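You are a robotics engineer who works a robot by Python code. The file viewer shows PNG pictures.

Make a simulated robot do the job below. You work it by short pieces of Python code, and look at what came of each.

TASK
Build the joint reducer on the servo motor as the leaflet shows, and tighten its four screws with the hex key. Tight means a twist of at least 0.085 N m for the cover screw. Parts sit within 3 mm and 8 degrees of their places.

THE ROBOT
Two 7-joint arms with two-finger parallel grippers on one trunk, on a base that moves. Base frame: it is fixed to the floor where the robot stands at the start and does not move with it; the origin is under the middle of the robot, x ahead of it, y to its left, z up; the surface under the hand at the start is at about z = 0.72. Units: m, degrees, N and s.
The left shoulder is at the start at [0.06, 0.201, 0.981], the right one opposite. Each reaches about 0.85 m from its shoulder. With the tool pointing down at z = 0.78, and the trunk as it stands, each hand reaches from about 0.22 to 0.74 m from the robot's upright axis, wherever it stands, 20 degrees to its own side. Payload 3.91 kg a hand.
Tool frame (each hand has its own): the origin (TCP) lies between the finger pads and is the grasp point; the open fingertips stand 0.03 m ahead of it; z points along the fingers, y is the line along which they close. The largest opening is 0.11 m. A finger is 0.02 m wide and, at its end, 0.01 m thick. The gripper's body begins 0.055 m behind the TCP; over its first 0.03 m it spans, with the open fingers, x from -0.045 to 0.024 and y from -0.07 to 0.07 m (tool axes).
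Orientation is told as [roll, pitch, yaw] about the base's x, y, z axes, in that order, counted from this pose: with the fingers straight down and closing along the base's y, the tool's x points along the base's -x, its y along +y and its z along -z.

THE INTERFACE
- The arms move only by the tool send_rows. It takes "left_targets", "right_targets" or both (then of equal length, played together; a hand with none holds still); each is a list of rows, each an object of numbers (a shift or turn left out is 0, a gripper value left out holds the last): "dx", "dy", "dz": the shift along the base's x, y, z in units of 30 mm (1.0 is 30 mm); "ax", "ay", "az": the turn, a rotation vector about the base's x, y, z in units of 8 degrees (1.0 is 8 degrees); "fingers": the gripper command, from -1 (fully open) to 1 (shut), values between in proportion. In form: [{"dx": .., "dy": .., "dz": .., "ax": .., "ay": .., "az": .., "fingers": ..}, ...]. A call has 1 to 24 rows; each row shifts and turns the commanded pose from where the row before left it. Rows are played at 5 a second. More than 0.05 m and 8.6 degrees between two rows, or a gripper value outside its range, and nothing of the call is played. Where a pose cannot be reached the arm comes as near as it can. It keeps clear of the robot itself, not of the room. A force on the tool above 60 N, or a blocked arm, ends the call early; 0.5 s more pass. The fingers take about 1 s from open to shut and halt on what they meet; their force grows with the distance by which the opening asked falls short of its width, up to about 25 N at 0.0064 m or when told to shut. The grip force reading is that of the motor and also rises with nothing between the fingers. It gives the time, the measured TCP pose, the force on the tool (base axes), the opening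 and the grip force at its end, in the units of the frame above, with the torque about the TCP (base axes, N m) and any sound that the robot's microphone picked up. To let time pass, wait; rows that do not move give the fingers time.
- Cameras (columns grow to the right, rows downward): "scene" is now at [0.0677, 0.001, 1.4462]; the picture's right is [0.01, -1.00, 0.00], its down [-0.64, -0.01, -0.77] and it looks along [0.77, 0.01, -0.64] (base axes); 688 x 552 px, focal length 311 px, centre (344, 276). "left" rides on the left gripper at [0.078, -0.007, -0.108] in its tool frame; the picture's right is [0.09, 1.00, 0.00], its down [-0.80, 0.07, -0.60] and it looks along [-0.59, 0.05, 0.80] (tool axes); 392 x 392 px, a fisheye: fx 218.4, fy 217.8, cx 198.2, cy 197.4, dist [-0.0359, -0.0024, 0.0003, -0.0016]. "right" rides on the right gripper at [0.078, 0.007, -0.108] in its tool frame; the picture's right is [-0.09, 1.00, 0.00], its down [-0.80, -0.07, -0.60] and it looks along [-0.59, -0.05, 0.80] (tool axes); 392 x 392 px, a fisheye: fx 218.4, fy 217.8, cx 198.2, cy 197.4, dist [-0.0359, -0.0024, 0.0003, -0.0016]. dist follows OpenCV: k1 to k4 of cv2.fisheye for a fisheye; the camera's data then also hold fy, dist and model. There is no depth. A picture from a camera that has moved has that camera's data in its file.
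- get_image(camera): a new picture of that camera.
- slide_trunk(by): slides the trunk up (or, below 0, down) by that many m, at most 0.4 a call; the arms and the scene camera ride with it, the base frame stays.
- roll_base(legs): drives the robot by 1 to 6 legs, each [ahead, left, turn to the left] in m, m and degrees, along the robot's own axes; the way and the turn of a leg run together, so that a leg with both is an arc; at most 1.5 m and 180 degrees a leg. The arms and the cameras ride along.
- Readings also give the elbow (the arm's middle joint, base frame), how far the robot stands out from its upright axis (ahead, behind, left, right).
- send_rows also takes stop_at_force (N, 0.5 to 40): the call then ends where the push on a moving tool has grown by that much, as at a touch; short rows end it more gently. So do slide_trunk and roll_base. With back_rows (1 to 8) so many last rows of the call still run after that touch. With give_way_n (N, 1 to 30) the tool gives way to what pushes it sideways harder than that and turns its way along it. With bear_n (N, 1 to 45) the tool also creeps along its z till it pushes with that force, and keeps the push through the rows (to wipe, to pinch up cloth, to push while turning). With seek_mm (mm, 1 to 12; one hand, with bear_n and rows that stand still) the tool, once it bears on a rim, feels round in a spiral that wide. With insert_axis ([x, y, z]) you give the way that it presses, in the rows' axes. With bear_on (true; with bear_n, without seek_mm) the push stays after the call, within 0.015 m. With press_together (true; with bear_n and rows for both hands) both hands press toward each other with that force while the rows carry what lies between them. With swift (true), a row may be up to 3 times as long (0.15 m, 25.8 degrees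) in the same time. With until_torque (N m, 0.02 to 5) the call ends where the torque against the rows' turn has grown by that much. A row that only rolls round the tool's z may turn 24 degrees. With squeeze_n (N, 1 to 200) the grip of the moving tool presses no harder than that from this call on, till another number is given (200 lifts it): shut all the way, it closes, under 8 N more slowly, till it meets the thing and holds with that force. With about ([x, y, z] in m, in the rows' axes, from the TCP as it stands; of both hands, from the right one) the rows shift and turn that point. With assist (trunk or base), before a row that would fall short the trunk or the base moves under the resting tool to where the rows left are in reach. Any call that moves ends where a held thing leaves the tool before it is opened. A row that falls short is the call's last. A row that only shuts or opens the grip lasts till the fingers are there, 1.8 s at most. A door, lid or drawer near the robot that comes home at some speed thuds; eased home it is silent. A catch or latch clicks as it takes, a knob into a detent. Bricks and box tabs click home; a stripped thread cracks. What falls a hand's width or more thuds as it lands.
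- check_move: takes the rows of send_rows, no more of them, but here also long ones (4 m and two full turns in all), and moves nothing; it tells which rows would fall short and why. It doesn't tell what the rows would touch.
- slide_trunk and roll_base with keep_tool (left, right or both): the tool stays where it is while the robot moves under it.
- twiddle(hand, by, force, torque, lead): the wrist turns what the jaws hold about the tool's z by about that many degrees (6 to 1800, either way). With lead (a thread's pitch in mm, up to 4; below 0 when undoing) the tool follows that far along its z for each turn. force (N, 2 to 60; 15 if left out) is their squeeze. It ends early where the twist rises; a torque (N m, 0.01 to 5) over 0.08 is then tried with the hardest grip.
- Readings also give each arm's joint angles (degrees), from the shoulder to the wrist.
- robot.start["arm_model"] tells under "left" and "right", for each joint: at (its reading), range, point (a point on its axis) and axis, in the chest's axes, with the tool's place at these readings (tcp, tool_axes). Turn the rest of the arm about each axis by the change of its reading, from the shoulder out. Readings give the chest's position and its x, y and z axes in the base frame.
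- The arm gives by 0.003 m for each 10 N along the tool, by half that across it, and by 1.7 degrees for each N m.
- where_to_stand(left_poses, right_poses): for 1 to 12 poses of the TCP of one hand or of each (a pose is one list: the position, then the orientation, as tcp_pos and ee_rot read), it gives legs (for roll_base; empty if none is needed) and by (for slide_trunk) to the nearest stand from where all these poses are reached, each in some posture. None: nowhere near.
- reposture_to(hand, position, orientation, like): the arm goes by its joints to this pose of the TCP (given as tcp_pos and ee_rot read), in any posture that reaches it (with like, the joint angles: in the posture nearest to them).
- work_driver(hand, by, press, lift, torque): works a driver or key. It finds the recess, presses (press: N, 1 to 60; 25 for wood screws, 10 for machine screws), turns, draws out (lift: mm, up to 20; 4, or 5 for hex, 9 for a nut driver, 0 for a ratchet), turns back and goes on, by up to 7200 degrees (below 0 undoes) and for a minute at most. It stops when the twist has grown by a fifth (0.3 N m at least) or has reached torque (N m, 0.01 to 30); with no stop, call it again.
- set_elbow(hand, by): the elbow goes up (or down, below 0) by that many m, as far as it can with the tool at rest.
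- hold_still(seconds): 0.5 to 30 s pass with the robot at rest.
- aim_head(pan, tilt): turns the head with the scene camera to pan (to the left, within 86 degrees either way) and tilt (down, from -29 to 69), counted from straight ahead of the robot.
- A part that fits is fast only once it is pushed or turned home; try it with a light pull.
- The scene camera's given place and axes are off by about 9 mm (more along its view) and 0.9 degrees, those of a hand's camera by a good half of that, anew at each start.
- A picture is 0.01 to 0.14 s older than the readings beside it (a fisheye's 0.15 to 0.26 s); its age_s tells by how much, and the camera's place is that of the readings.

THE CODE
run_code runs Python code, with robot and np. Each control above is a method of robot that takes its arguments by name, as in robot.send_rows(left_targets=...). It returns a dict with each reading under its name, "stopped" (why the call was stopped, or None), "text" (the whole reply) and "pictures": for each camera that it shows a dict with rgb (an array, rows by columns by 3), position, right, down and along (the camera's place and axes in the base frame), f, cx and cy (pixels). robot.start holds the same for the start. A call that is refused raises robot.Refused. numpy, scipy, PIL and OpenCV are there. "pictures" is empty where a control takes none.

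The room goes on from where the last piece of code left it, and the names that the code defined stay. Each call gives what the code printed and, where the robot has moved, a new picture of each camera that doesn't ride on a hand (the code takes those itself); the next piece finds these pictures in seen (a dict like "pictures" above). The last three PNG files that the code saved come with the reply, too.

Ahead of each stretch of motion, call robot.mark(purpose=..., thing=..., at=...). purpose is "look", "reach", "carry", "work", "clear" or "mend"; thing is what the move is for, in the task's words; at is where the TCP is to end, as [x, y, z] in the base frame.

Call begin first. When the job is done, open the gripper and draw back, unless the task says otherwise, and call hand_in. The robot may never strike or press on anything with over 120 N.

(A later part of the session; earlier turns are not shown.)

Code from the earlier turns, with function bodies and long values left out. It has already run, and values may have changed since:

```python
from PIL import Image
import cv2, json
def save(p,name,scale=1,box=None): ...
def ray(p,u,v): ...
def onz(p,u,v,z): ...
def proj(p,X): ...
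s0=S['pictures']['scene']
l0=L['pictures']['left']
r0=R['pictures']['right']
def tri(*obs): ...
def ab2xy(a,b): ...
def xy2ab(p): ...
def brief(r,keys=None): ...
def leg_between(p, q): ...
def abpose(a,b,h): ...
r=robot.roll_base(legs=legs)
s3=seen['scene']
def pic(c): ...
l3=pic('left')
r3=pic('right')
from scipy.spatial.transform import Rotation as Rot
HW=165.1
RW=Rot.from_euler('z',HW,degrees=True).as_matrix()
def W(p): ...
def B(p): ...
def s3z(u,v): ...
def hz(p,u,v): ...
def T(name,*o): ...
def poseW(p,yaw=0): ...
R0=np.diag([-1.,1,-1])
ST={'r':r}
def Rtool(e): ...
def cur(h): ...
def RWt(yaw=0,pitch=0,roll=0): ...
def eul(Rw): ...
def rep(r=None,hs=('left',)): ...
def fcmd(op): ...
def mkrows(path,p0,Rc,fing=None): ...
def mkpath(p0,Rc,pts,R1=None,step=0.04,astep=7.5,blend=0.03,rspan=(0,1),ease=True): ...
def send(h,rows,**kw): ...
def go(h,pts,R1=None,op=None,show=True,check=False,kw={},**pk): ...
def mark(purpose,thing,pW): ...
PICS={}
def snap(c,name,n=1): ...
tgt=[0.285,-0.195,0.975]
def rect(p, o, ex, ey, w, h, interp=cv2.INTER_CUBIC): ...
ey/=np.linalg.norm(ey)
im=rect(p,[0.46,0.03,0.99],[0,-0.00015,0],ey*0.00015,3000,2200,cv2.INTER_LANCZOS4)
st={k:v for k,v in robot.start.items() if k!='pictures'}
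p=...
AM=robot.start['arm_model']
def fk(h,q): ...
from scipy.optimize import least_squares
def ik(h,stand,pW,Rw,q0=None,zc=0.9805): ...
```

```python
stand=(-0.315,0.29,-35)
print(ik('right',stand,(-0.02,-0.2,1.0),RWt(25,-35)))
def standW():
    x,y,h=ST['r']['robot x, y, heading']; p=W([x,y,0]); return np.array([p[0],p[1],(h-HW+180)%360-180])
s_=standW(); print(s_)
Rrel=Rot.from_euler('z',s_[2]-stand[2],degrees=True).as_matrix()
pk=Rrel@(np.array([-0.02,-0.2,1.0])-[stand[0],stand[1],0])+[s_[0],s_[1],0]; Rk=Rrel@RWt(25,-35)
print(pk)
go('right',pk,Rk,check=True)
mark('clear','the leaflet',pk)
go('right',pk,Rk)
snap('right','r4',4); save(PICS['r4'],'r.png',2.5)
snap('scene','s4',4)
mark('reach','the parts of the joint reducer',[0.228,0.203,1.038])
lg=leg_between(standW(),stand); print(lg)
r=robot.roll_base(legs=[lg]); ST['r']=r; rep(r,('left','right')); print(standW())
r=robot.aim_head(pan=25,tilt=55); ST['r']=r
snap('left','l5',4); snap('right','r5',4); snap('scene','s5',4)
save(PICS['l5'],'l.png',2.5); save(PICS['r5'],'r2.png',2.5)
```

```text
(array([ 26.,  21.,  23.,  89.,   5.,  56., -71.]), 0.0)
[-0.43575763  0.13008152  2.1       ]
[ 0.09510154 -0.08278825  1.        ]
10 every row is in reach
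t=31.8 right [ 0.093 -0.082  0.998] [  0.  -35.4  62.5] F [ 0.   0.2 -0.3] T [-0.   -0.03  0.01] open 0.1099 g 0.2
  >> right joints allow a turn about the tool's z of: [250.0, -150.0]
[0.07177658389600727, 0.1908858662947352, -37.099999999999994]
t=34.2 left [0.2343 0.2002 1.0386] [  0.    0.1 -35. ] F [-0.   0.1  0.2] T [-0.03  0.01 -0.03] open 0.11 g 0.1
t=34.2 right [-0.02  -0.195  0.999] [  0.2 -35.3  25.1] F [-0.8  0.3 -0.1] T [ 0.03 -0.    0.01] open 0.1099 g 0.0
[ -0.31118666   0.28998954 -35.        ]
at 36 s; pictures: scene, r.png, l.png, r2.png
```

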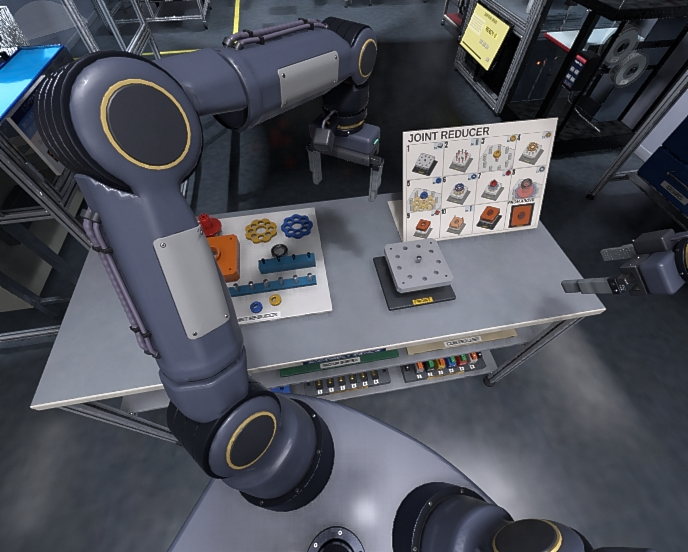

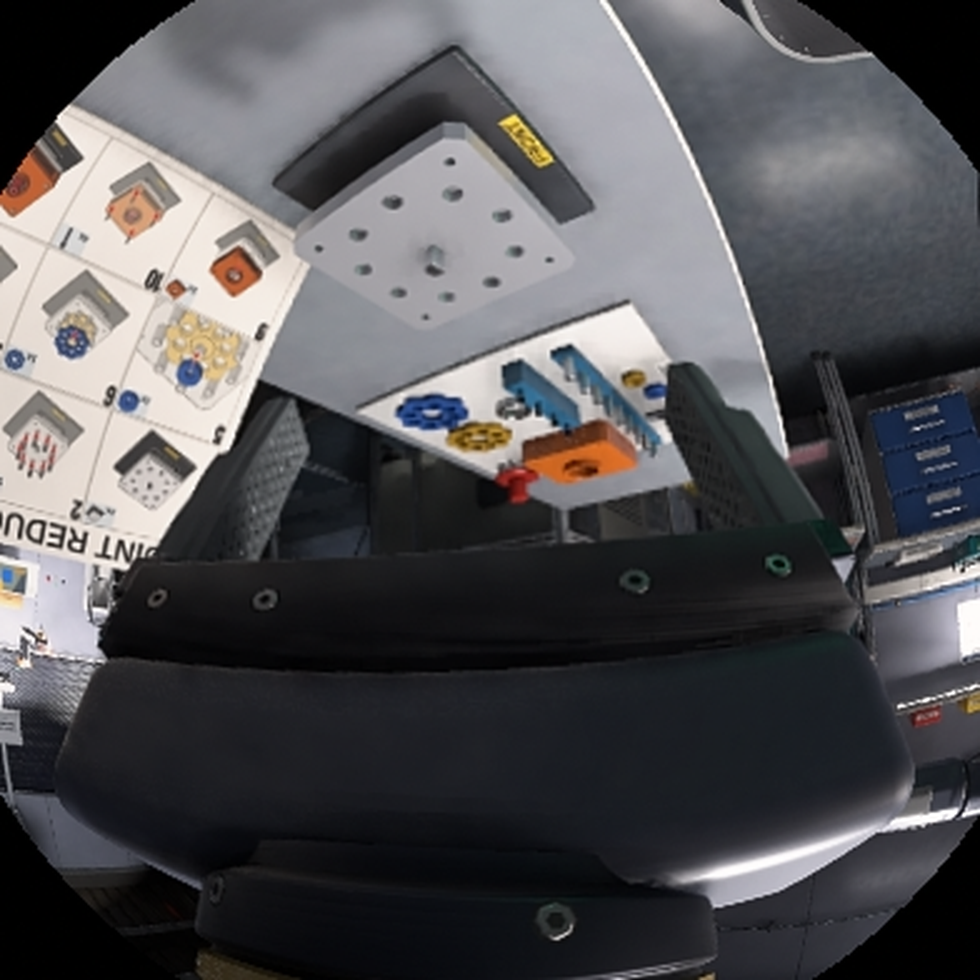

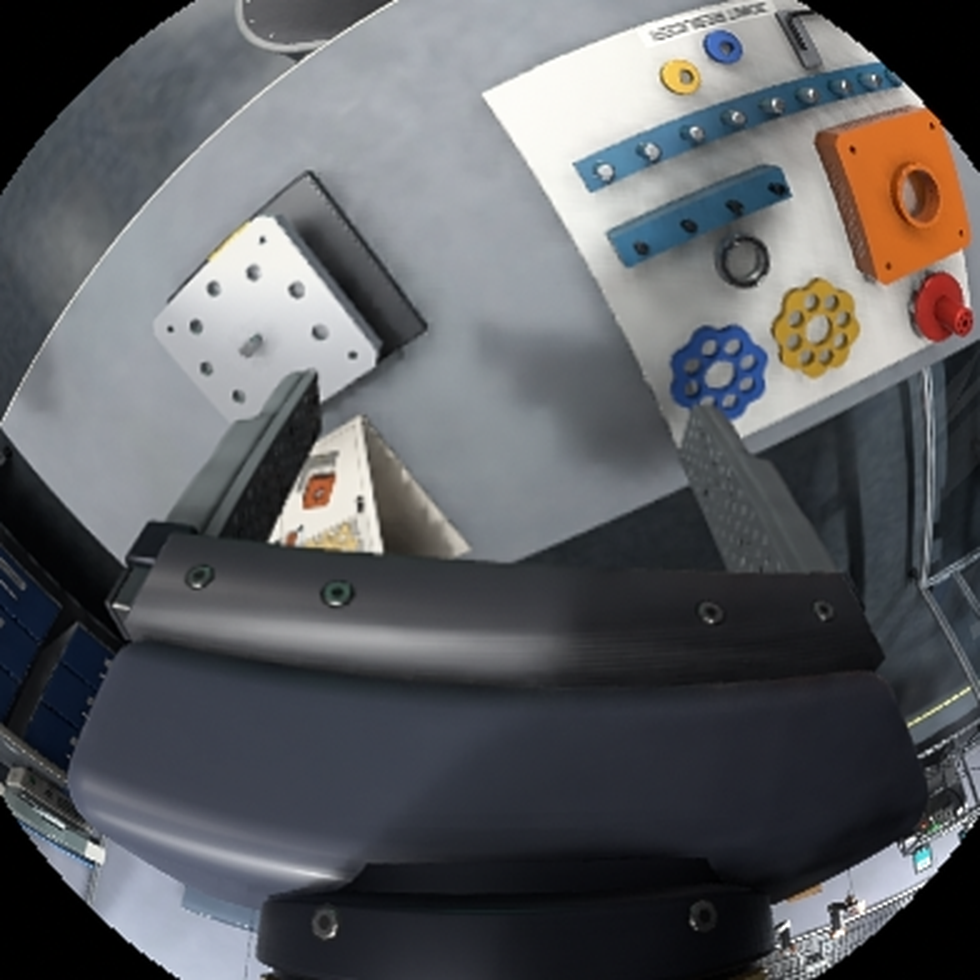

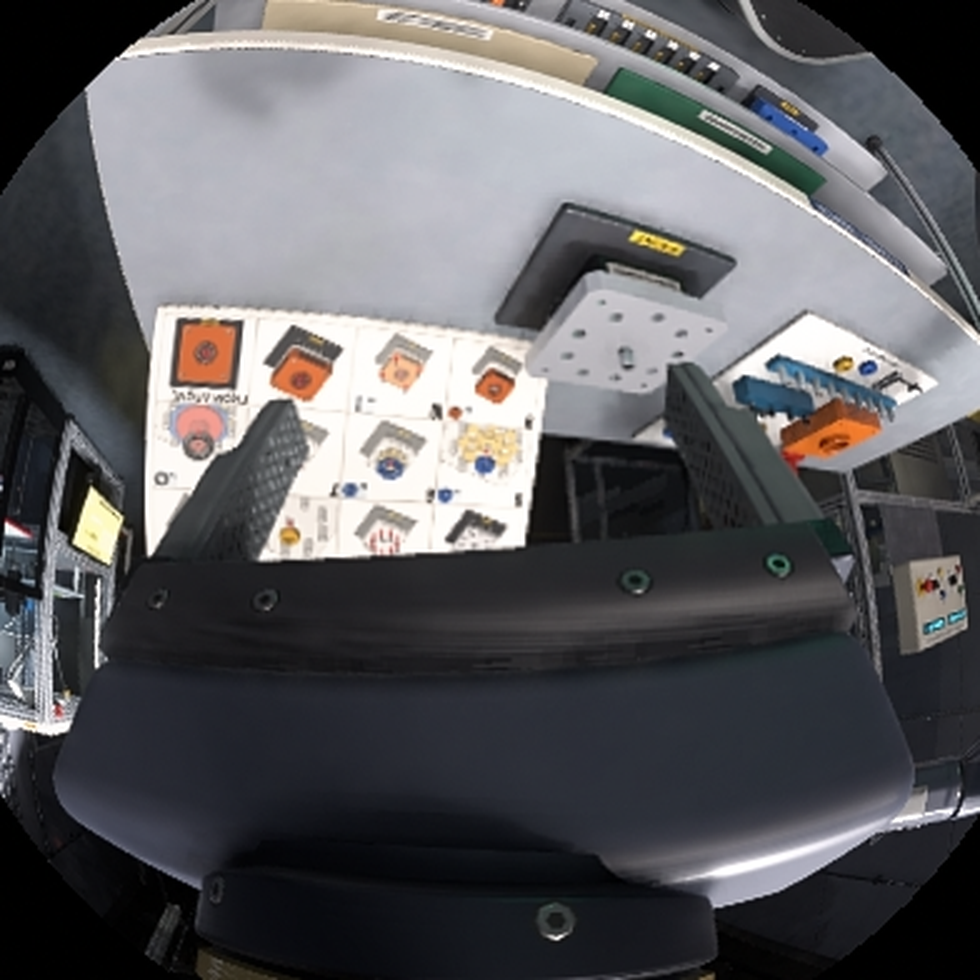

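```python
def gray(p): return p['rgb'].astype(float).mean(2)
def blob(p,u,v,rad=3.0,it=4,ch=None):
    g=gray(p) if ch is None else p['rgb'][...,ch].astype(float)
    yy,xx=np.mgrid[:g.shape[0],:g.shape[1]]
    for _ in range(it):
        d=np.hypot(xx-u,yy-v); bg=np.median(g[(d>rad)&(d<rad+1.5)])
        w=np.clip(bg-g,0,None)*(d<=rad); w=np.clip(w-0.15*w.max(),0,None)
        u,v=(w*xx).sum()/w.sum(),(w*yy).sum()/w.sum()
    return u,v
OBS=[]  # name, pic, u, v, sigma
def add(name,pn,u,v,refine=True,sc=2.5,ch=None,rad=2.8):
    u=(u+.5)/sc-.5; v=(v+.5)/sc-.5
    if refine:
        u2,v2=blob(PICS[pn],u,v,rad,ch=ch)
        if np.hypot(u2-u,v2-v)>1.5: print('moved',name,pn,u2-u,v2-v); return
        OBS.append((name,pn,u2,v2,0.25))
    else: OBS.append((name,pn,u,v,0.8))
for a in [('sFR','r4',450,161),('sFL','r4',549,260),('sBL','r4',425,317),('sBR','r4',318,248),('sFL','l5',262,240),('sFR','l5',171,329),('sBL','l5',353,355),('sFR','r5',603,301),('sFL','r5',710,327),('sBR','r5',551,367),('sFL','r3',636,436),('sFR','r3',502,443),('sFL','l3',110,345),('sFR','l3',34,353),('sBL','l3',132,454)]: add(*a)
for a in [('cFR','l5',853,149),('cFL','l5',932,126),('cBR','l5',888,265),('cBL','l5',961,233),('cFR','l3',584,506),('cFL','l3',691,516),('cBL','r0',415,447),('cBR','r0',537,461),('cFL','r0',410,537),('cBL','l0',13,360),('cBR','l0',76,373),('cFR','l0',90,462)]: add(*a,ch=0)
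for a in [('tFR','l5',481,95),('tFR','l3',318,313),('tFR','r3',787,390),('tFR','r4',631,302),('tFR','r5',808,311),('tBL','r0',397,295),('tBL','l0',17,237),('tBR','l0',333,289),('tBR','r0',800,373),('tBR','r4',358,408),('tFL','l3',759,368),('tFL','l0',41,506),('tFL','r5',937,384)]: add(*a,refine=False)
CAL={'left':np.zeros(6),'right':np.zeros(6),'scene':np.zeros(6)}
def corr(p,c=None,e=None):
    # corrected camera (shift in camera axes, mm; turn in camera axes, deg)
    c=CAL[p['cam']] if c is None else c
    if e is not None: c=c+e
    M=np.array([p['right'],p['down'],p['along']]).T
    U,_,Vt=np.linalg.svd(M); M=U@Vt
    M2=M@Rot.from_rotvec(np.radians(c[3:])).as_matrix()
    q=dict(p); q['position']=np.array(p['position'])+M@c[:3]/1000; q['right'],q['down'],q['along']=M2.T
    return q
PT={}
def BA(sp=0.3,sr=0.05,verbose=True,extra=None):
    names=sorted({o[0] for o in OBS}); pns=sorted({o[1] for o in OBS}); cams=['left','right','scene']
    X0=[]
    for n in names:
        X0.append(PT[n] if n in PT else W(tri(*[(corr(PICS[o[1]]),o[2],o[3]) for o in OBS if o[0]==n])[0]))
    x0=np.r_[np.concatenate([CAL[c] for c in cams]),np.zeros(6*len(pns)),np.ravel(X0)*1000]
    grp={pn:[o for o in OBS if o[1]==pn] for pn in pns}
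    idx={pn:[names.index(o[0]) for o in grp[pn]] for pn in pns}
    uv={pn:np.array([o[2:4] for o in grp[pn]]) for pn in pns}; sg={pn:np.array([o[4] for o in grp[pn]])[:,None] for pn in pns}
    def f(x,raw=False):
        C=x[:18].reshape(3,6);E=x[18:18+6*len(pns)].reshape(-1,6);X=x[18+6*len(pns):].reshape(-1,3)/1000
        res=[];out={}
        for k,pn in enumerate(pns):
            p=PICS[pn]; q=corr(p,C[cams.index(p['cam'])],E[k]); d=proj(q,B(X[idx[pn]]))-uv[pn]; out[pn]=d
            res.append((d/sg[pn]).ravel())
        if raw: return out,C,E,X
        res.append((C/np.array([[3.5]*3+[.35]*3]*2+[[6]*3+[.6]*3])).ravel()); res.append((E/np.array([sp]*3+[sr]*3)).ravel())
        if extra: res.append(extra(dict(zip(names,X))))
        return np.concatenate(res)
    s=least_squares(f,x0,loss='soft_l1',f_scale=2.0)
    out,C,E,X=f(s.x,True)
    cov=np.linalg.pinv(s.jac.T@s.jac); sd=np.sqrt(np.diag(cov))
    for i,c in enumerate(cams): CAL[c]=C[i].copy()
    PT.update(dict(zip(names,X)))
    if verbose:
        for i,c in enumerate(cams): print(c,C[i].round(2),'sd',sd[6*i:6*i+6].round(2))
        for k,pn in enumerate(pns): print(pn,len(out[pn]),'rms %.2f'%np.sqrt((out[pn]**2).mean()),E[k].round(2))
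        for i,n in enumerate(names): print(n,(X[i]*1000).round(1),sd[18+6*len(pns)+3*i:][:3].round(1))
    return out
o=BA()
```

```text
moved sBR r5 -2.392899408283995 1.0468441814595337
Traceback (most recent call last):
  File "code17", line 62, in <module>
    o=BA()
  File "code17", line 37, in BA
    X0.append(PT[n] if n in PT else W(tri(*[(corr(PICS[o[1]]),o[2],o[3]) for o in OBS if o[0]==n])[0]))
                                      ~~~^^^^^^^^^^^^^^^^^^^^^^^^^^^^^^^^^^^^^^^^^^^^^^^^^^^^^^^^^
  File "code5", line 10, in tri
    X=np.linalg.solve(A,b)
numpy.linalg.LinAlgError: Singular matrix
at 36 s; pictures: none, as the robot has not moved
```

```python
PT['sBR']=W(onz(PICS['r4'],*[o[2:4] for o in OBS if o[0]=='sBR'][0],0.788))
def ex(P):
    r=[]
    s=[P[k] for k in ('sFL','sFR','sBR','sBL')]; z=np.mean([q[2] for q in s])
    r+= [(q[2]-z)/0.0001 for q in s]
    s=[P[k] for k in ('cFL','cFR','cBR','cBL')]; z=np.mean([q[2] for q in s])
    r+= [(q[2]-z)/0.0001 for q in s]
    s=[P[k] for k in ('tFL','tFR','tBR','tBL')]; z=np.mean([q[2] for q in s])
    r+= [(q[2]-z)/0.0001 for q in s]
    return np.array(r)
o=BA(extra=ex)
for a,b in (('sFL','sFR'),('sFR','sBR'),('sBR','sBL'),('sBL','sFL'),('cFL','cFR'),('cFR','cBR'),('cBR','cBL'),('cBL','cFL')):
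    d=PT[a]-PT[b]; print(a,b,round(np.linalg.norm(d)*1000,1),round(np.degrees(np.arctan2(d[1],d[0])),1))
```

```text
left [ 1.9   2.89  1.53 -0.38 -0.38 -0.35] sd [1.2  1.64 1.73 0.18 0.11 0.15]
right [ 5.45  5.11  1.98 -0.93 -0.01 -0.26] sd [1.63 2.65 1.45 0.31 0.19 0.16]
scene [0. 0. 0. 0. 0. 0.] sd [6.  6.  6.  0.6 0.6 0.6]
l0 6 rms 0.53 [-0.11  0.08 -0.02 -0.01 -0.02 -0.02]
l3 7 rms 0.41 [ 0.45 -0.37 -0.25  0.11  0.12  0.  ]
l5 8 rms 0.22 [-0.26  0.29  0.29 -0.1  -0.09  0.01]
r0 5 rms 0.19 [0.12 0.01 0.04 0.   0.03 0.01]
r3 3 rms 0.31 [ 0.5  -0.   -0.04  0.    0.14  0.  ]
r4 6 rms 0.64 [-0.41  0.07  0.02 -0.02 -0.17 -0.01]
r5 4 rms 0.30 [-0.13 -0.05 -0.01  0.01 -0.03 -0.  ]
cBL [370.3 607.1 764.8] [1.3 1.2 2.2]
cBR [374.2 499.  764.8] [1.1 0.9 2.2]
cFL [264.2 602.2 764.9] [1.3 1.3 2.2]
cFR [267.  494.9 764.9] [1.  1.  2.2]
sBL [241.4  78.5 796.7] [0.7 0.8 1.9]
sBR [246.5 -28.3 796.7] [1.2 1.  1.9]
sFL [133.6  74.5 796.6] [0.7 0.7 1.9]
sFR [137.4 -33.4 796.7] [0.8 0.9 1.9]
tBL [493.6 641.7 724.6] [1.9 2.1 2.5]
tBR [501.6 255.4 724.6] [1.5 1.6 2.5]
tFL [120.2 637.  724.7] [2.1 2.7 2.5]
tFR [125.4 249.1 724.6] [1.2 1.2 2.5]
sFL sFR 108.0 92.0
sFR sBR 109.2 -177.3
sBR sBL 106.9 -87.2
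sBL sFL 107.8 2.1
cFL cFR 107.4 91.5
cFR cBR 107.3 -177.8
cBR cBL 108.2 -87.9
cBL cFL 106.2 2.6
at 36 s; pictures: none, as the robot has not moved
```

```python
def top(pn,cx,cy,z,half,res=0.0002,halfy=None,grid=0.01,ret=False):
    p=corr(PICS[pn]) if isinstance(pn,str) else pn
    halfy=halfy or half
    h=int(round(2*half/res))+1; w=int(round(2*halfy/res))+1
    im=rect(p,[cx+half,cy+halfy,z],[0,-res,0],[-res,0,0],w,h)
    if ret: return im
    im=np.ascontiguousarray(im)
    if grid:
        for gx in np.arange(np.ceil((cx-half)/grid),np.floor((cx+half)/grid)+1)*grid:
            i=int(round((cx+half-gx)/res)); cv2.line(im,(0,i),(8,i),(255,0,0),1); cv2.putText(im,'%d'%round(gx*1000),(10,i+4),0,0.4,(255,0,0),1)
            for gy in np.arange(np.ceil((cy-halfy)/grid),np.floor((cy+halfy)/grid)+1)*grid:
                j=int(round((cy+halfy-gy)/res)); cv2.circle(im,(j,i),1,(255,0,0),-1)
        for gy in np.arange(np.ceil((cy-halfy)/grid),np.floor((cy+halfy)/grid)+1)*grid:
            j=int(round((cy+halfy-gy)/res)); cv2.line(im,(j,0),(j,8),(255,0,0),1); cv2.putText(im,'%d'%round(gy*1000),(j-12,20),0,0.4,(255,0,0),1)
    return im
def sv(name,*ims):
    H=max(i.shape[0] for i in ims)
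    Image.fromarray(np.hstack([np.pad(i,((0,H-i.shape[0]),(0,4),(0,0))) for i in ims])).save(name)
sv('a.png',top('r4',0.19,0.023,0.7967,0.075),top('l5',0.19,0.023,0.7967,0.075))
sv('b.png',top('l5',0.31,0.445,0.735,0.2,0.0004,grid=0.02))
sv('c.png',top('l3',0.21,0.445,0.735,0.1,0.0003,halfy=0.21,grid=0.02))
```

```text
at 36 s; pictures: a.png, b.png, c.png
```

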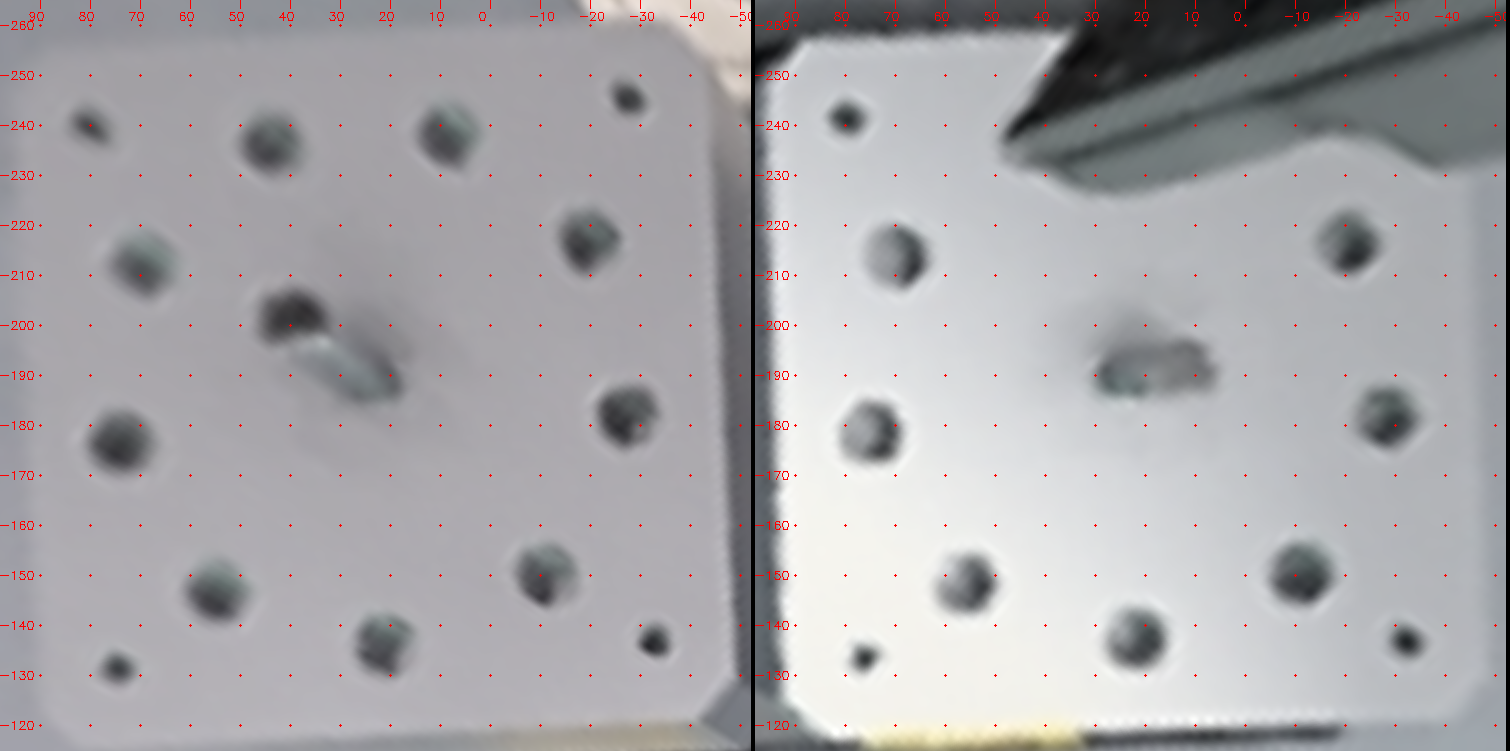

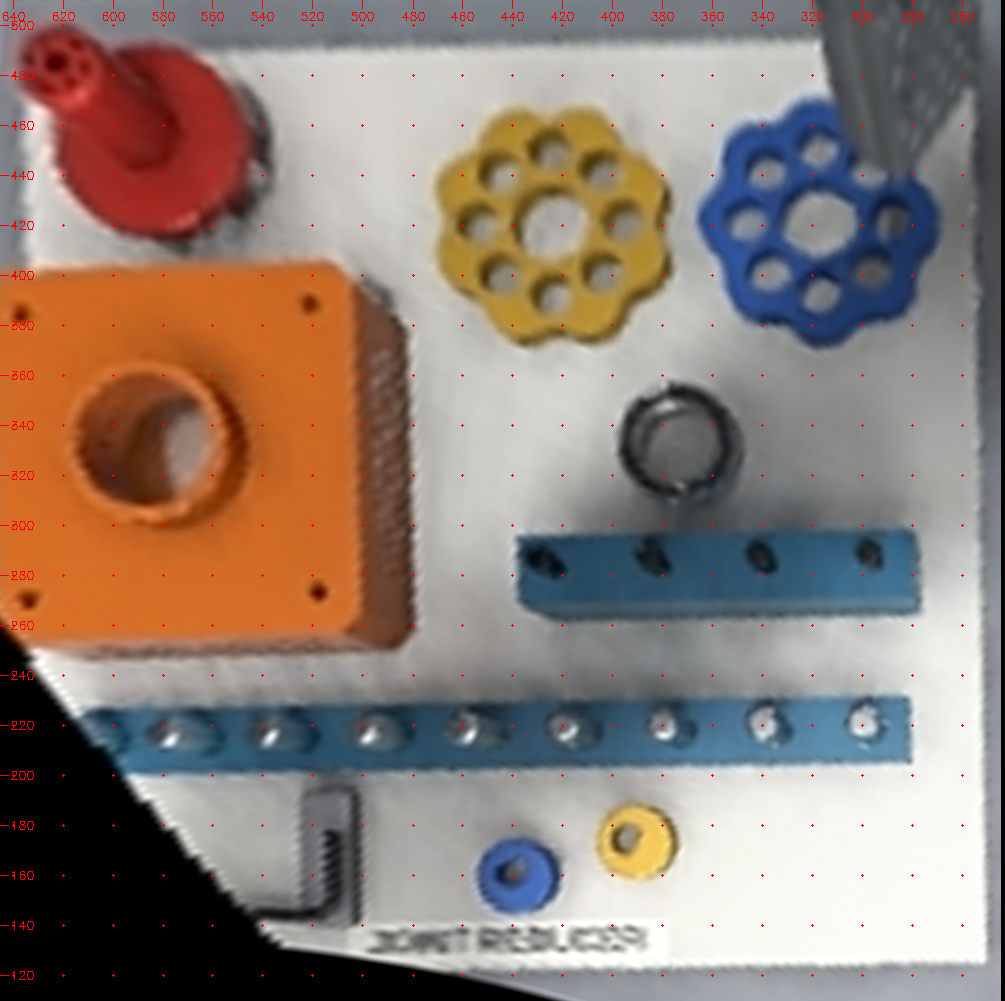

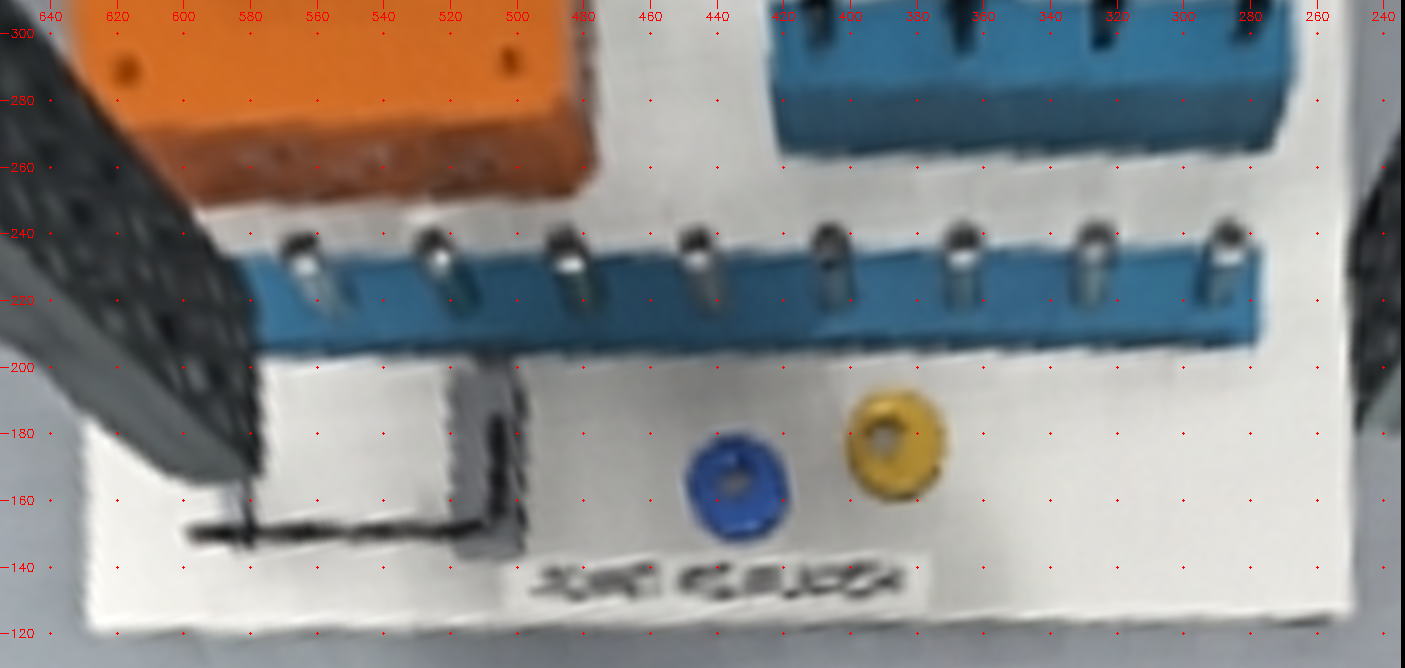

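```python
YAW=2.0
tgt=[0.219,0.296,0.84]
mark('reach','the first pin',[0.219,0.296,0.775])
go('left',tgt,RWt(YAW),op=0.030)
p=snap('left','l6',4)
def toolpts(pn,pts):
    p=PICS[pn]; c=p['cam']; Rt=Rtool(p['r'][c+'_ee_rot']); return np.array(p['r'][c+'_tcp_pos'])+np.array(pts)@Rt.T
def overlay(pn,XB,box=(0,0,392,250),sc=4,flip=True):
    p=corr(PICS[pn]); im=Image.fromarray(p['rgb']).crop(box); im=np.array(im.resize((im.width*sc,im.height*sc),Image.BICUBIC))
    if XB is not None and len(XB):
        for u,v in proj(p,XB): cv2.circle(im,(int(round((u-box[0]+.5)*sc-.5)),int(round((v-box[1]+.5)*sc-.5))),2,(255,0,0),-1)
    return np.ascontiguousarray(im[::-1,::-1]) if flip else im
def tips(pn):
    o=PICS[pn]['r'][PICS[pn]['cam']+'_opening']/2
    return toolpts(pn,[[x,s*y,0.03] for x in (-.01,.01) for s in (-1,1) for y in (o,o+.01)])
sv('a.png',overlay('l6',tips('l6')))
sv('b.png',overlay('l5',tips('l5'),(90,130,320,200),6))
```

```text
t=37.8 left [0.2183 0.2967 0.8399] [ 0.  -0.1  2. ] F [-0.3  0.   0.2] T [-0.01  0.01 -0.01] open 0.0298 g 0.1
  >> left joints allow a turn about the tool's z of: [230.0, -200.0]
at 38 s; pictures: scene, a.png, b.png
```

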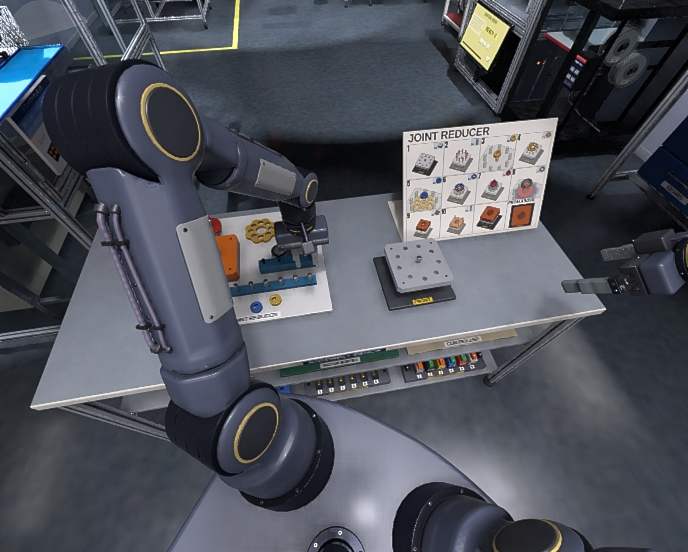

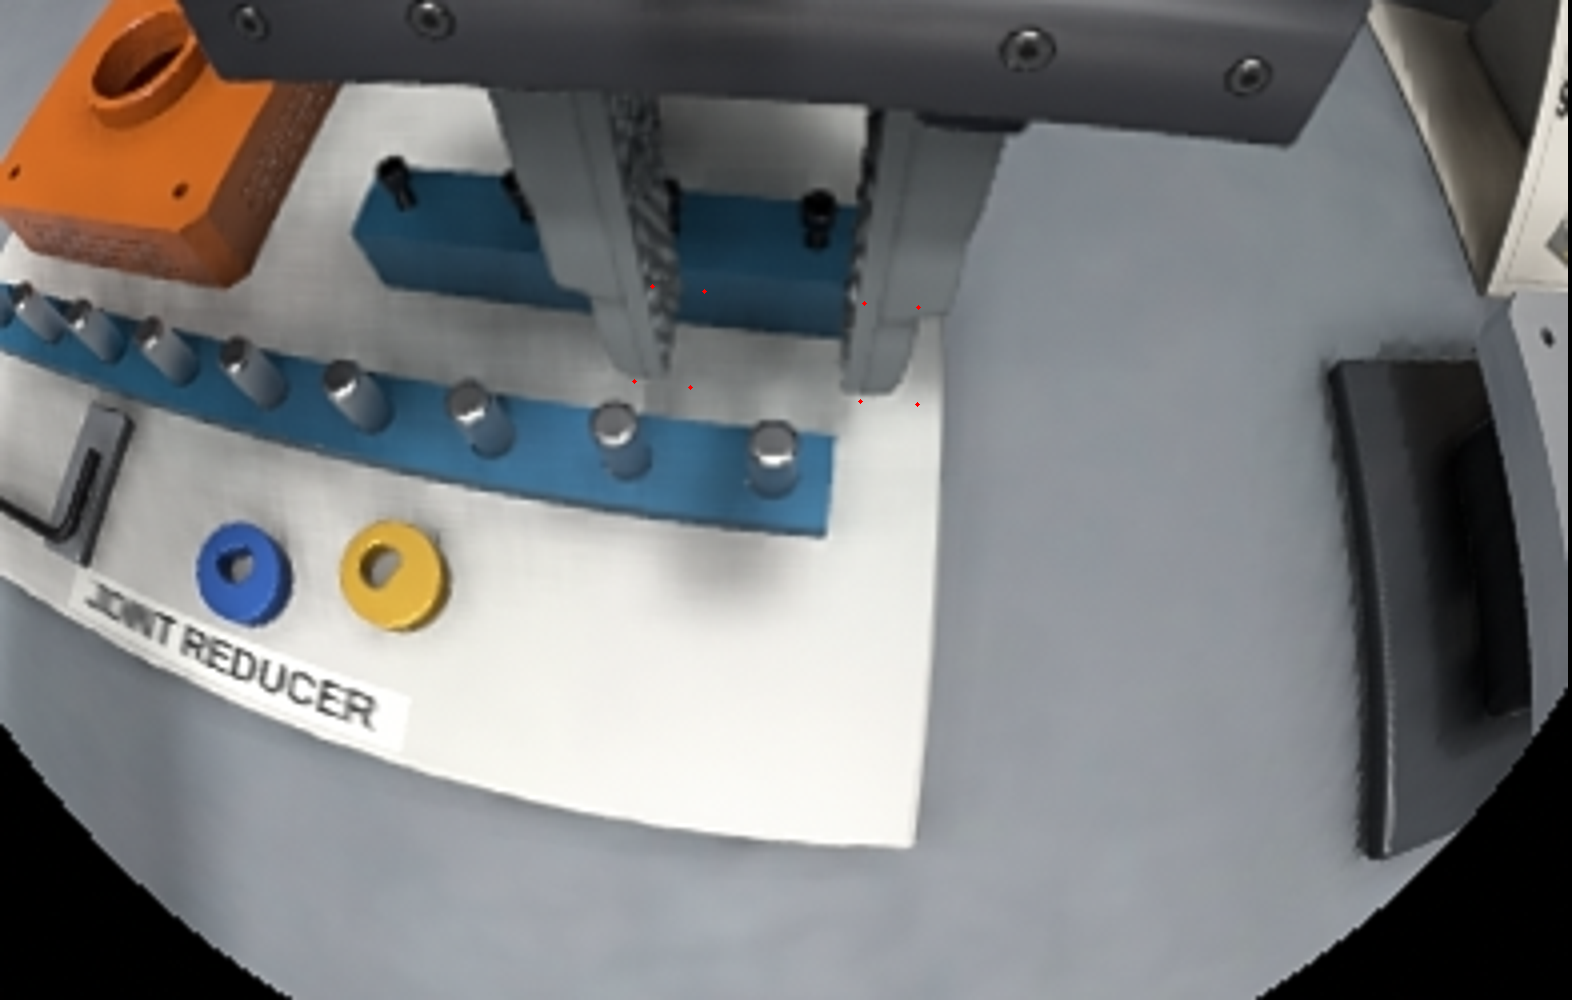

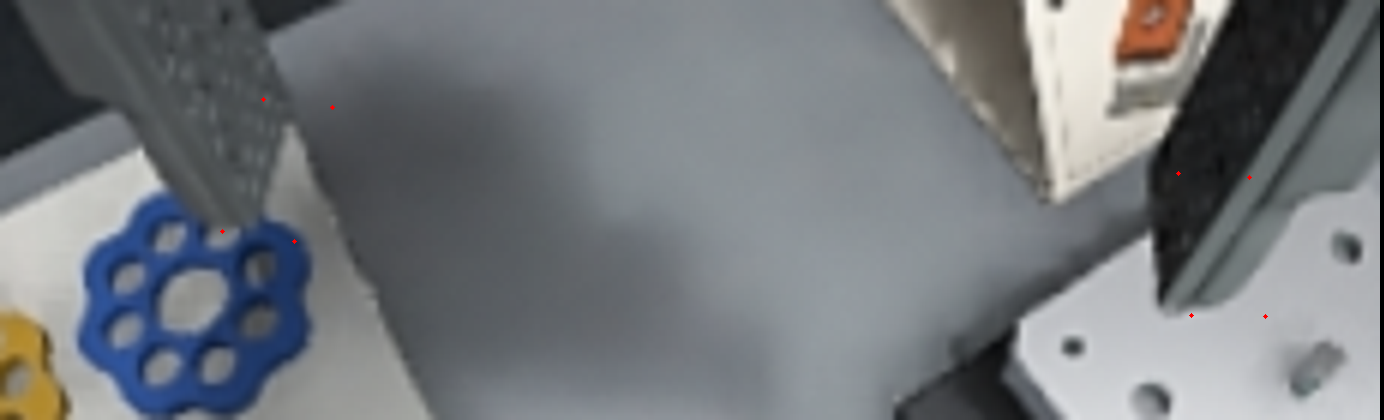

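```python
def mount(p,r):
    c=p['cam']; Rt=Rtool(r[c+'_ee_rot']); return (Rt.T@(p['position']-r[c+'_tcp_pos'])).round(4),(Rt.T@p['along']).round(4),(Rt.T@p['right']).round(4)
for n in ('l5','l6','r4','r5'): print(n,*mount(PICS[n],PICS[n]['r']))
r=robot.hold_still(seconds=0.5); ST['r']=r; rep(r)
p=snap('left','l6b',6); print(*mount(p,r)); print(W(p['position']),W(PICS['l6']['position']))
print(np.abs(p['rgb'].astype(float)-PICS['l6']['rgb']).mean())
def crop(pn,box,sc=8,grid=5):
    p=PICS[pn] if isinstance(pn,str) else pn
    im=Image.fromarray(p['rgb']).crop(box); im=np.array(im.resize((im.width*sc,im.height*sc),Image.BICUBIC))
    if grid:
        for u in range(-(-box[0]//grid)*grid,box[2],grid):
            x=int((u-box[0]+.5)*sc)
            if u%(2*grid)==0: cv2.putText(im,str(u),(x-12,12),0,0.4,(255,0,0),1)
            for v in range(-(-box[1]//grid)*grid,box[3],grid):
                y=int((v-box[1]+.5)*sc); cv2.circle(im,(x,y),1,(255,0,0),-1)
        for v in range(-(-box[1]//grid)*grid,box[3],grid):
            if v%(2*grid)==0: cv2.putText(im,str(v),(0,int((v-box[1]+.5)*sc)+4),0,0.4,(255,0,0),1)
    return im
sv('a.png',crop('l6b',(130,115,280,240),10))
sv('b.png',crop('l3',(70,135,140,225),10),crop('l3',(260,145,330,235),10))
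```

```text
l5 [ 0.0773 -0.0054 -0.1093] [-0.5926  0.053   0.8038] [ 8.820e-02  9.961e-01 -5.000e-04]
l6 [ 0.0766 -0.0062 -0.1082] [-0.5933  0.052   0.8033] [ 8.700e-02  9.962e-01 -2.000e-04]
r4 [ 0.0768  0.0059 -0.1098] [-0.5892 -0.0521  0.8063] [-8.770e-02  9.961e-01  3.000e-04]
r5 [ 0.0768  0.0063 -0.109 ] [-0.5929 -0.0538  0.8035] [-0.089  0.996  0.001]
t=38.3 left [0.2183 0.2968 0.8399] [ 0.  -0.1  2. ] F [-0.3  0.  -1. ] T [-0.    0.01  0.  ] open 0.0298 g 0.1
[ 0.0765 -0.0062 -0.1082] [-0.5931  0.052   0.8034] [ 8.680e-02  9.963e-01 -5.000e-04]
[0.14187984 0.28791814 0.948     ] [0.14180891 0.28779579 0.948     ]
3.007251752741913
at 38 s; pictures: scene, a.png, b.png
```

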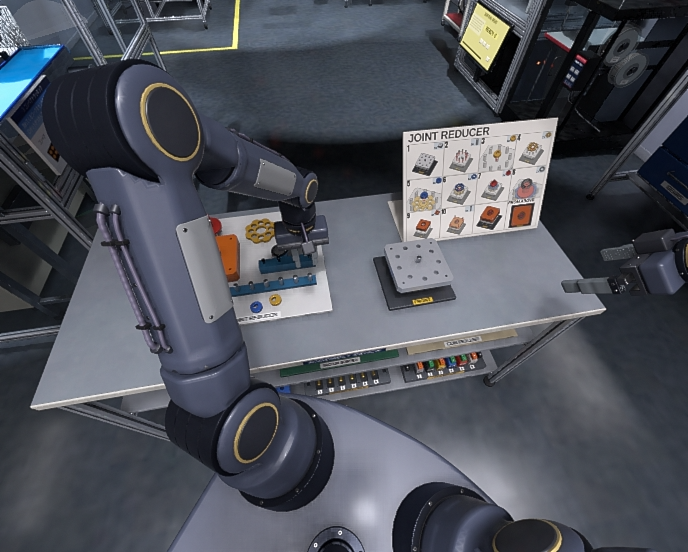

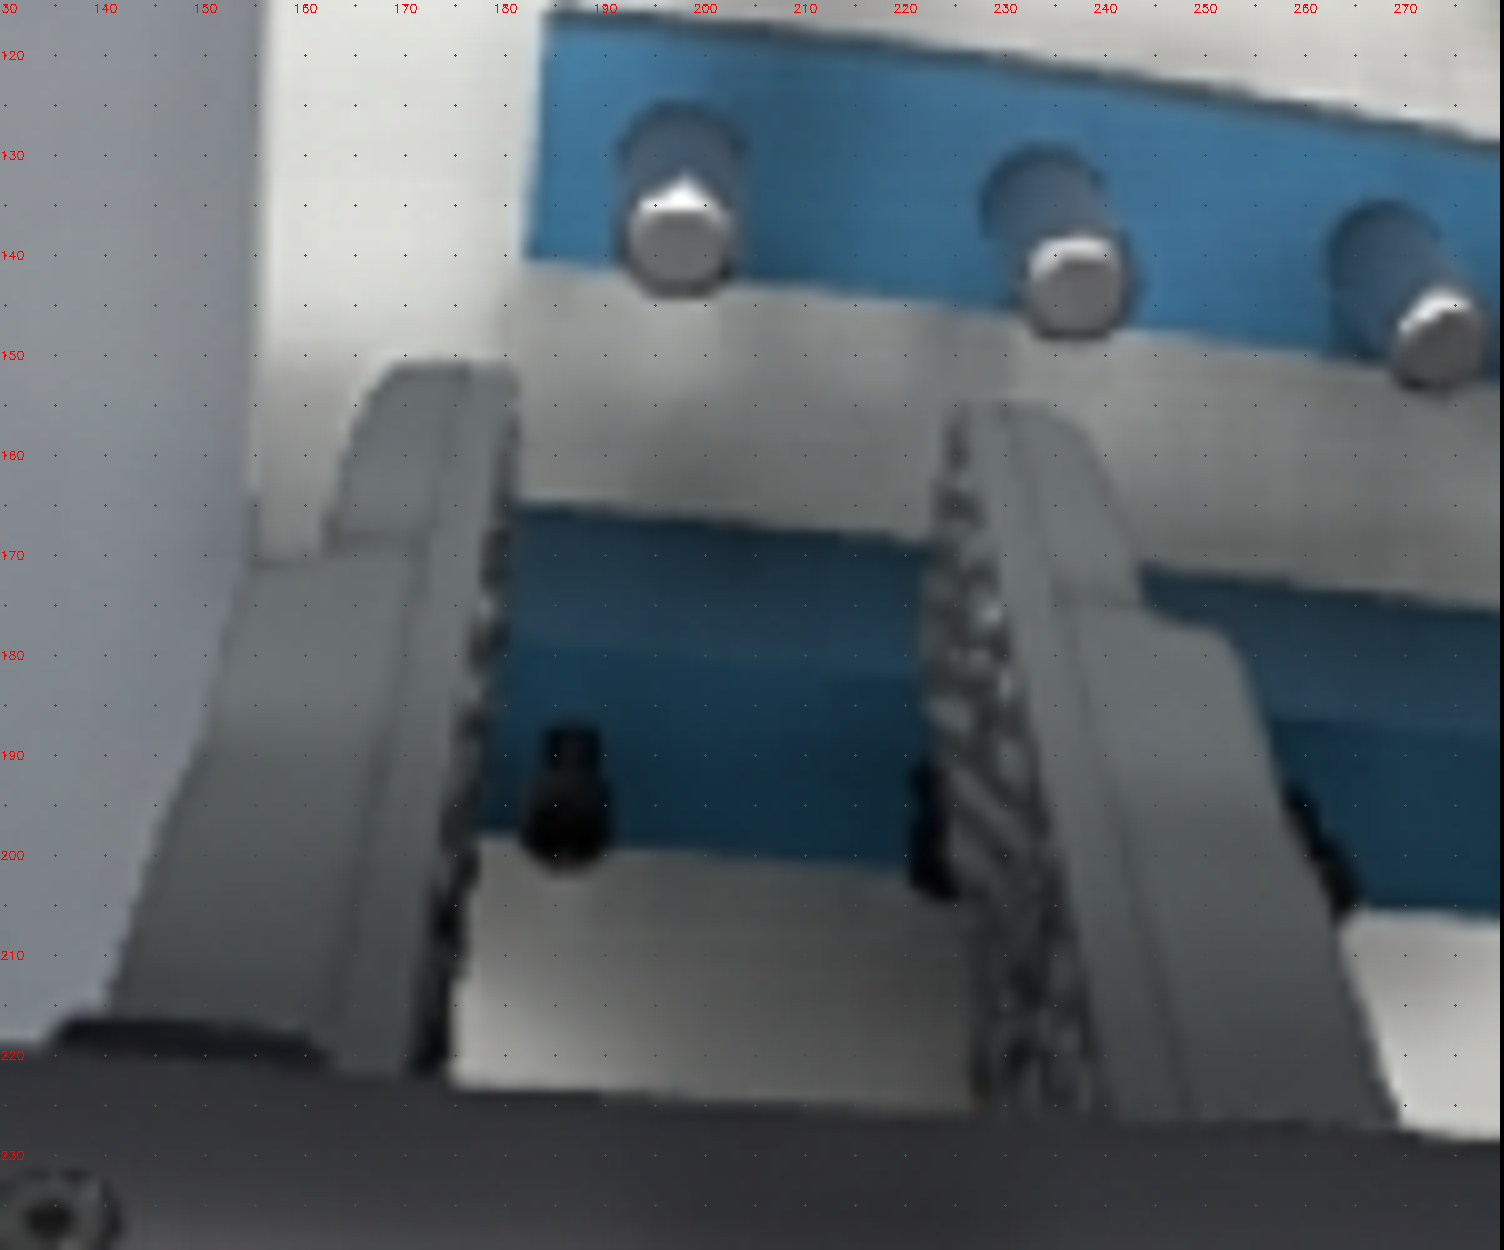

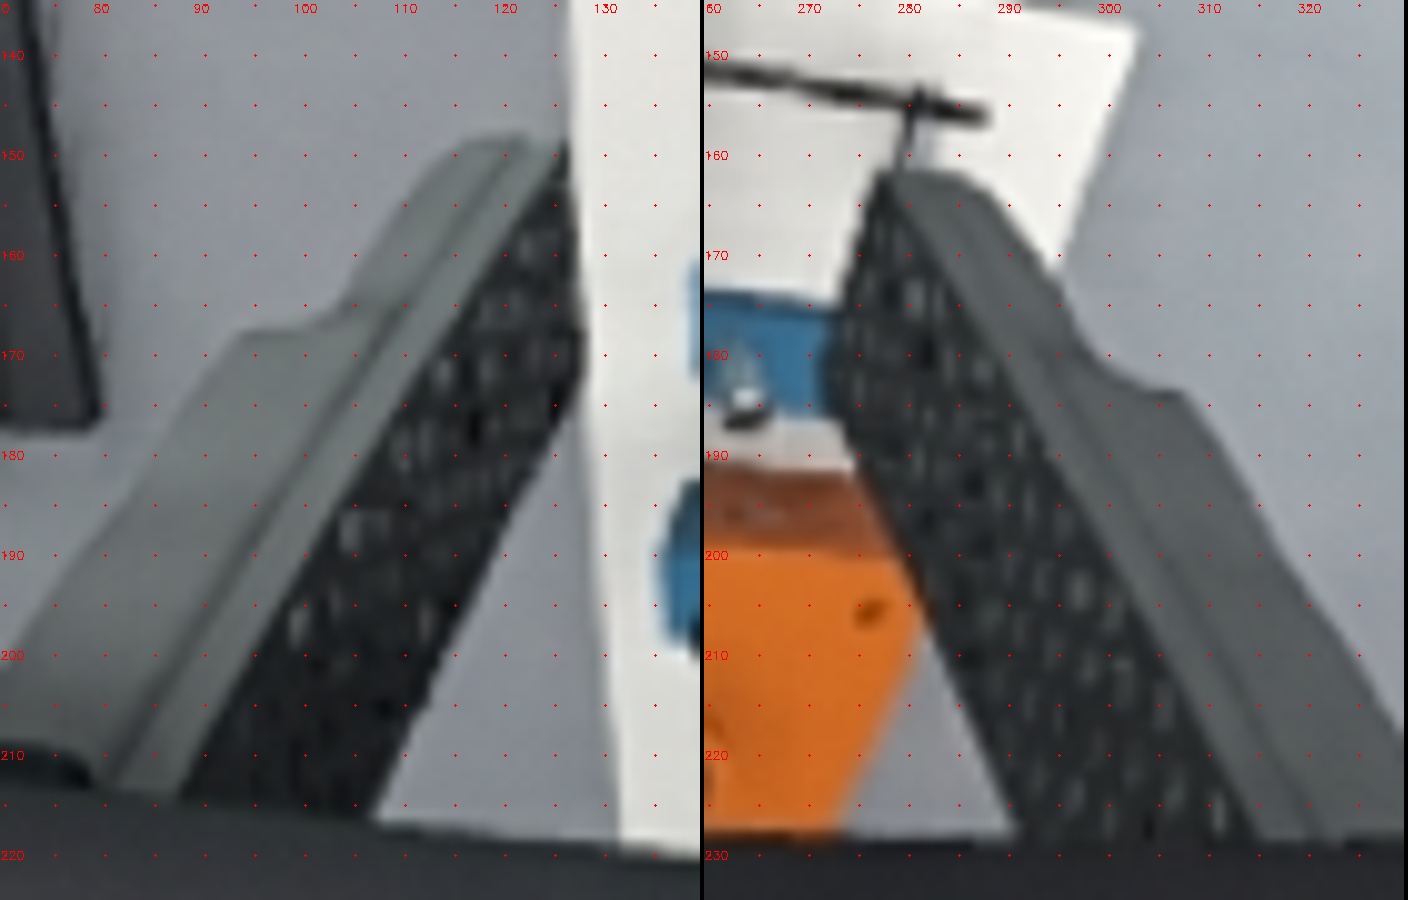

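```python
def MN(c):
    s=1 if c=='left' else -1
    al=np.array([-0.593,0.052*s,0.8035]); ri=np.array([0.0872*s,0.9962,0]); dn=np.cross(al,ri)
    U,_,Vt=np.linalg.svd(np.array([ri,dn,al]).T); return np.array([0.0768,-0.0064*s,-0.109]),U@Vt
def toolcam(c,C=None):
    t,M=MN(c); p=dict(PICS['l6' if c=='left' else 'r4']); p.update(position=t,right=M[:,0],down=M[:,1],along=M[:,2]); return corr(p,C)
def toolpose(p):
    # tool pose in W from the camera's data
    p=PICS[p] if isinstance(p,str) else p
    t,M=MN(p['cam']); Mc=np.array([p['right'],p['down'],p['along']]).T; U,_,Vt=np.linalg.svd(Mc); Rt=U@Vt@M.T
    return W(np.array(p['position'])-Rt@t),RW.T@Rt
FO=[('left',.01,-.055,125.5,150),('left',.01,-.055,87,213.5),('left',-.01,-.055,127.5,174.5),('left',-.01,-.055,106.5,216.5),
('left',.01,.055,278,163),('left',.01,.055,315,228),('left',-.01,.055,273,186),('left',-.01,.055,291,227.5),
('left',.01,-.0149,180.3,153),('left',.01,-.0149,170.5,221.5),('left',.01,.0149,226,156),('left',.01,.0149,239.5,226),('left',-.01,.0149,221.8,180),('left',-.01,.0149,226.7,225),('left',-.01,-.0149,180.7,170),('left',-.01,-.0149,174.7,222)]
def fres(C):
    q=toolcam('left',C); out=[]
    for c,x,y,u,v in FO:
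        d=ray(q,u,v); n=np.cross(d,[0,0,1.]); n/=np.linalg.norm(n)
        out.append(np.dot(np.array([x,y,0])-q['position'],n)*1000)
    return np.array(out)
print(fres(np.zeros(6)).round(1)); print(fres(CAL['left']).round(1))
s=least_squares(lambda C:np.r_[fres(C)/0.3,C/np.array([3.5]*3+[.35]*3)],np.zeros(6)); print(s.x.round(2),fres(s.x).round(2))
q=toolcam('left',s.x)
for u,v,y in ((126,148.7,-.055),(277.3,161.7,.055)):
    d=ray(q,u,v); print(q['position']+d*(y-q['position'][1])/d[1])
```

```text
[-0.3 -0.7 -0.9 -0.6 -4.1 -3.7 -5.1 -4.5 -1.5 -2.  -4.6 -3.3 -4.4 -3.
 -2.  -2.5]
[-3.6 -4.1 -3.9 -3.7 -2.1 -2.5 -3.6 -3.5 -3.  -4.  -4.2 -3.6 -4.3 -3.5
 -3.3 -4.2]
[-1.86  1.77  1.31 -0.54 -0.44  0.13] [-0.15 -0.37 -0.14  0.24  0.64  0.34 -0.49 -0.3   0.76  0.09 -0.79  0.03
 -0.65  0.36  0.52 -0.13]
[ 0.01014951 -0.055       0.028134  ]
[0.00917904 0.055      0.02784581]
at 38 s; pictures: none, as the robot has not moved
```

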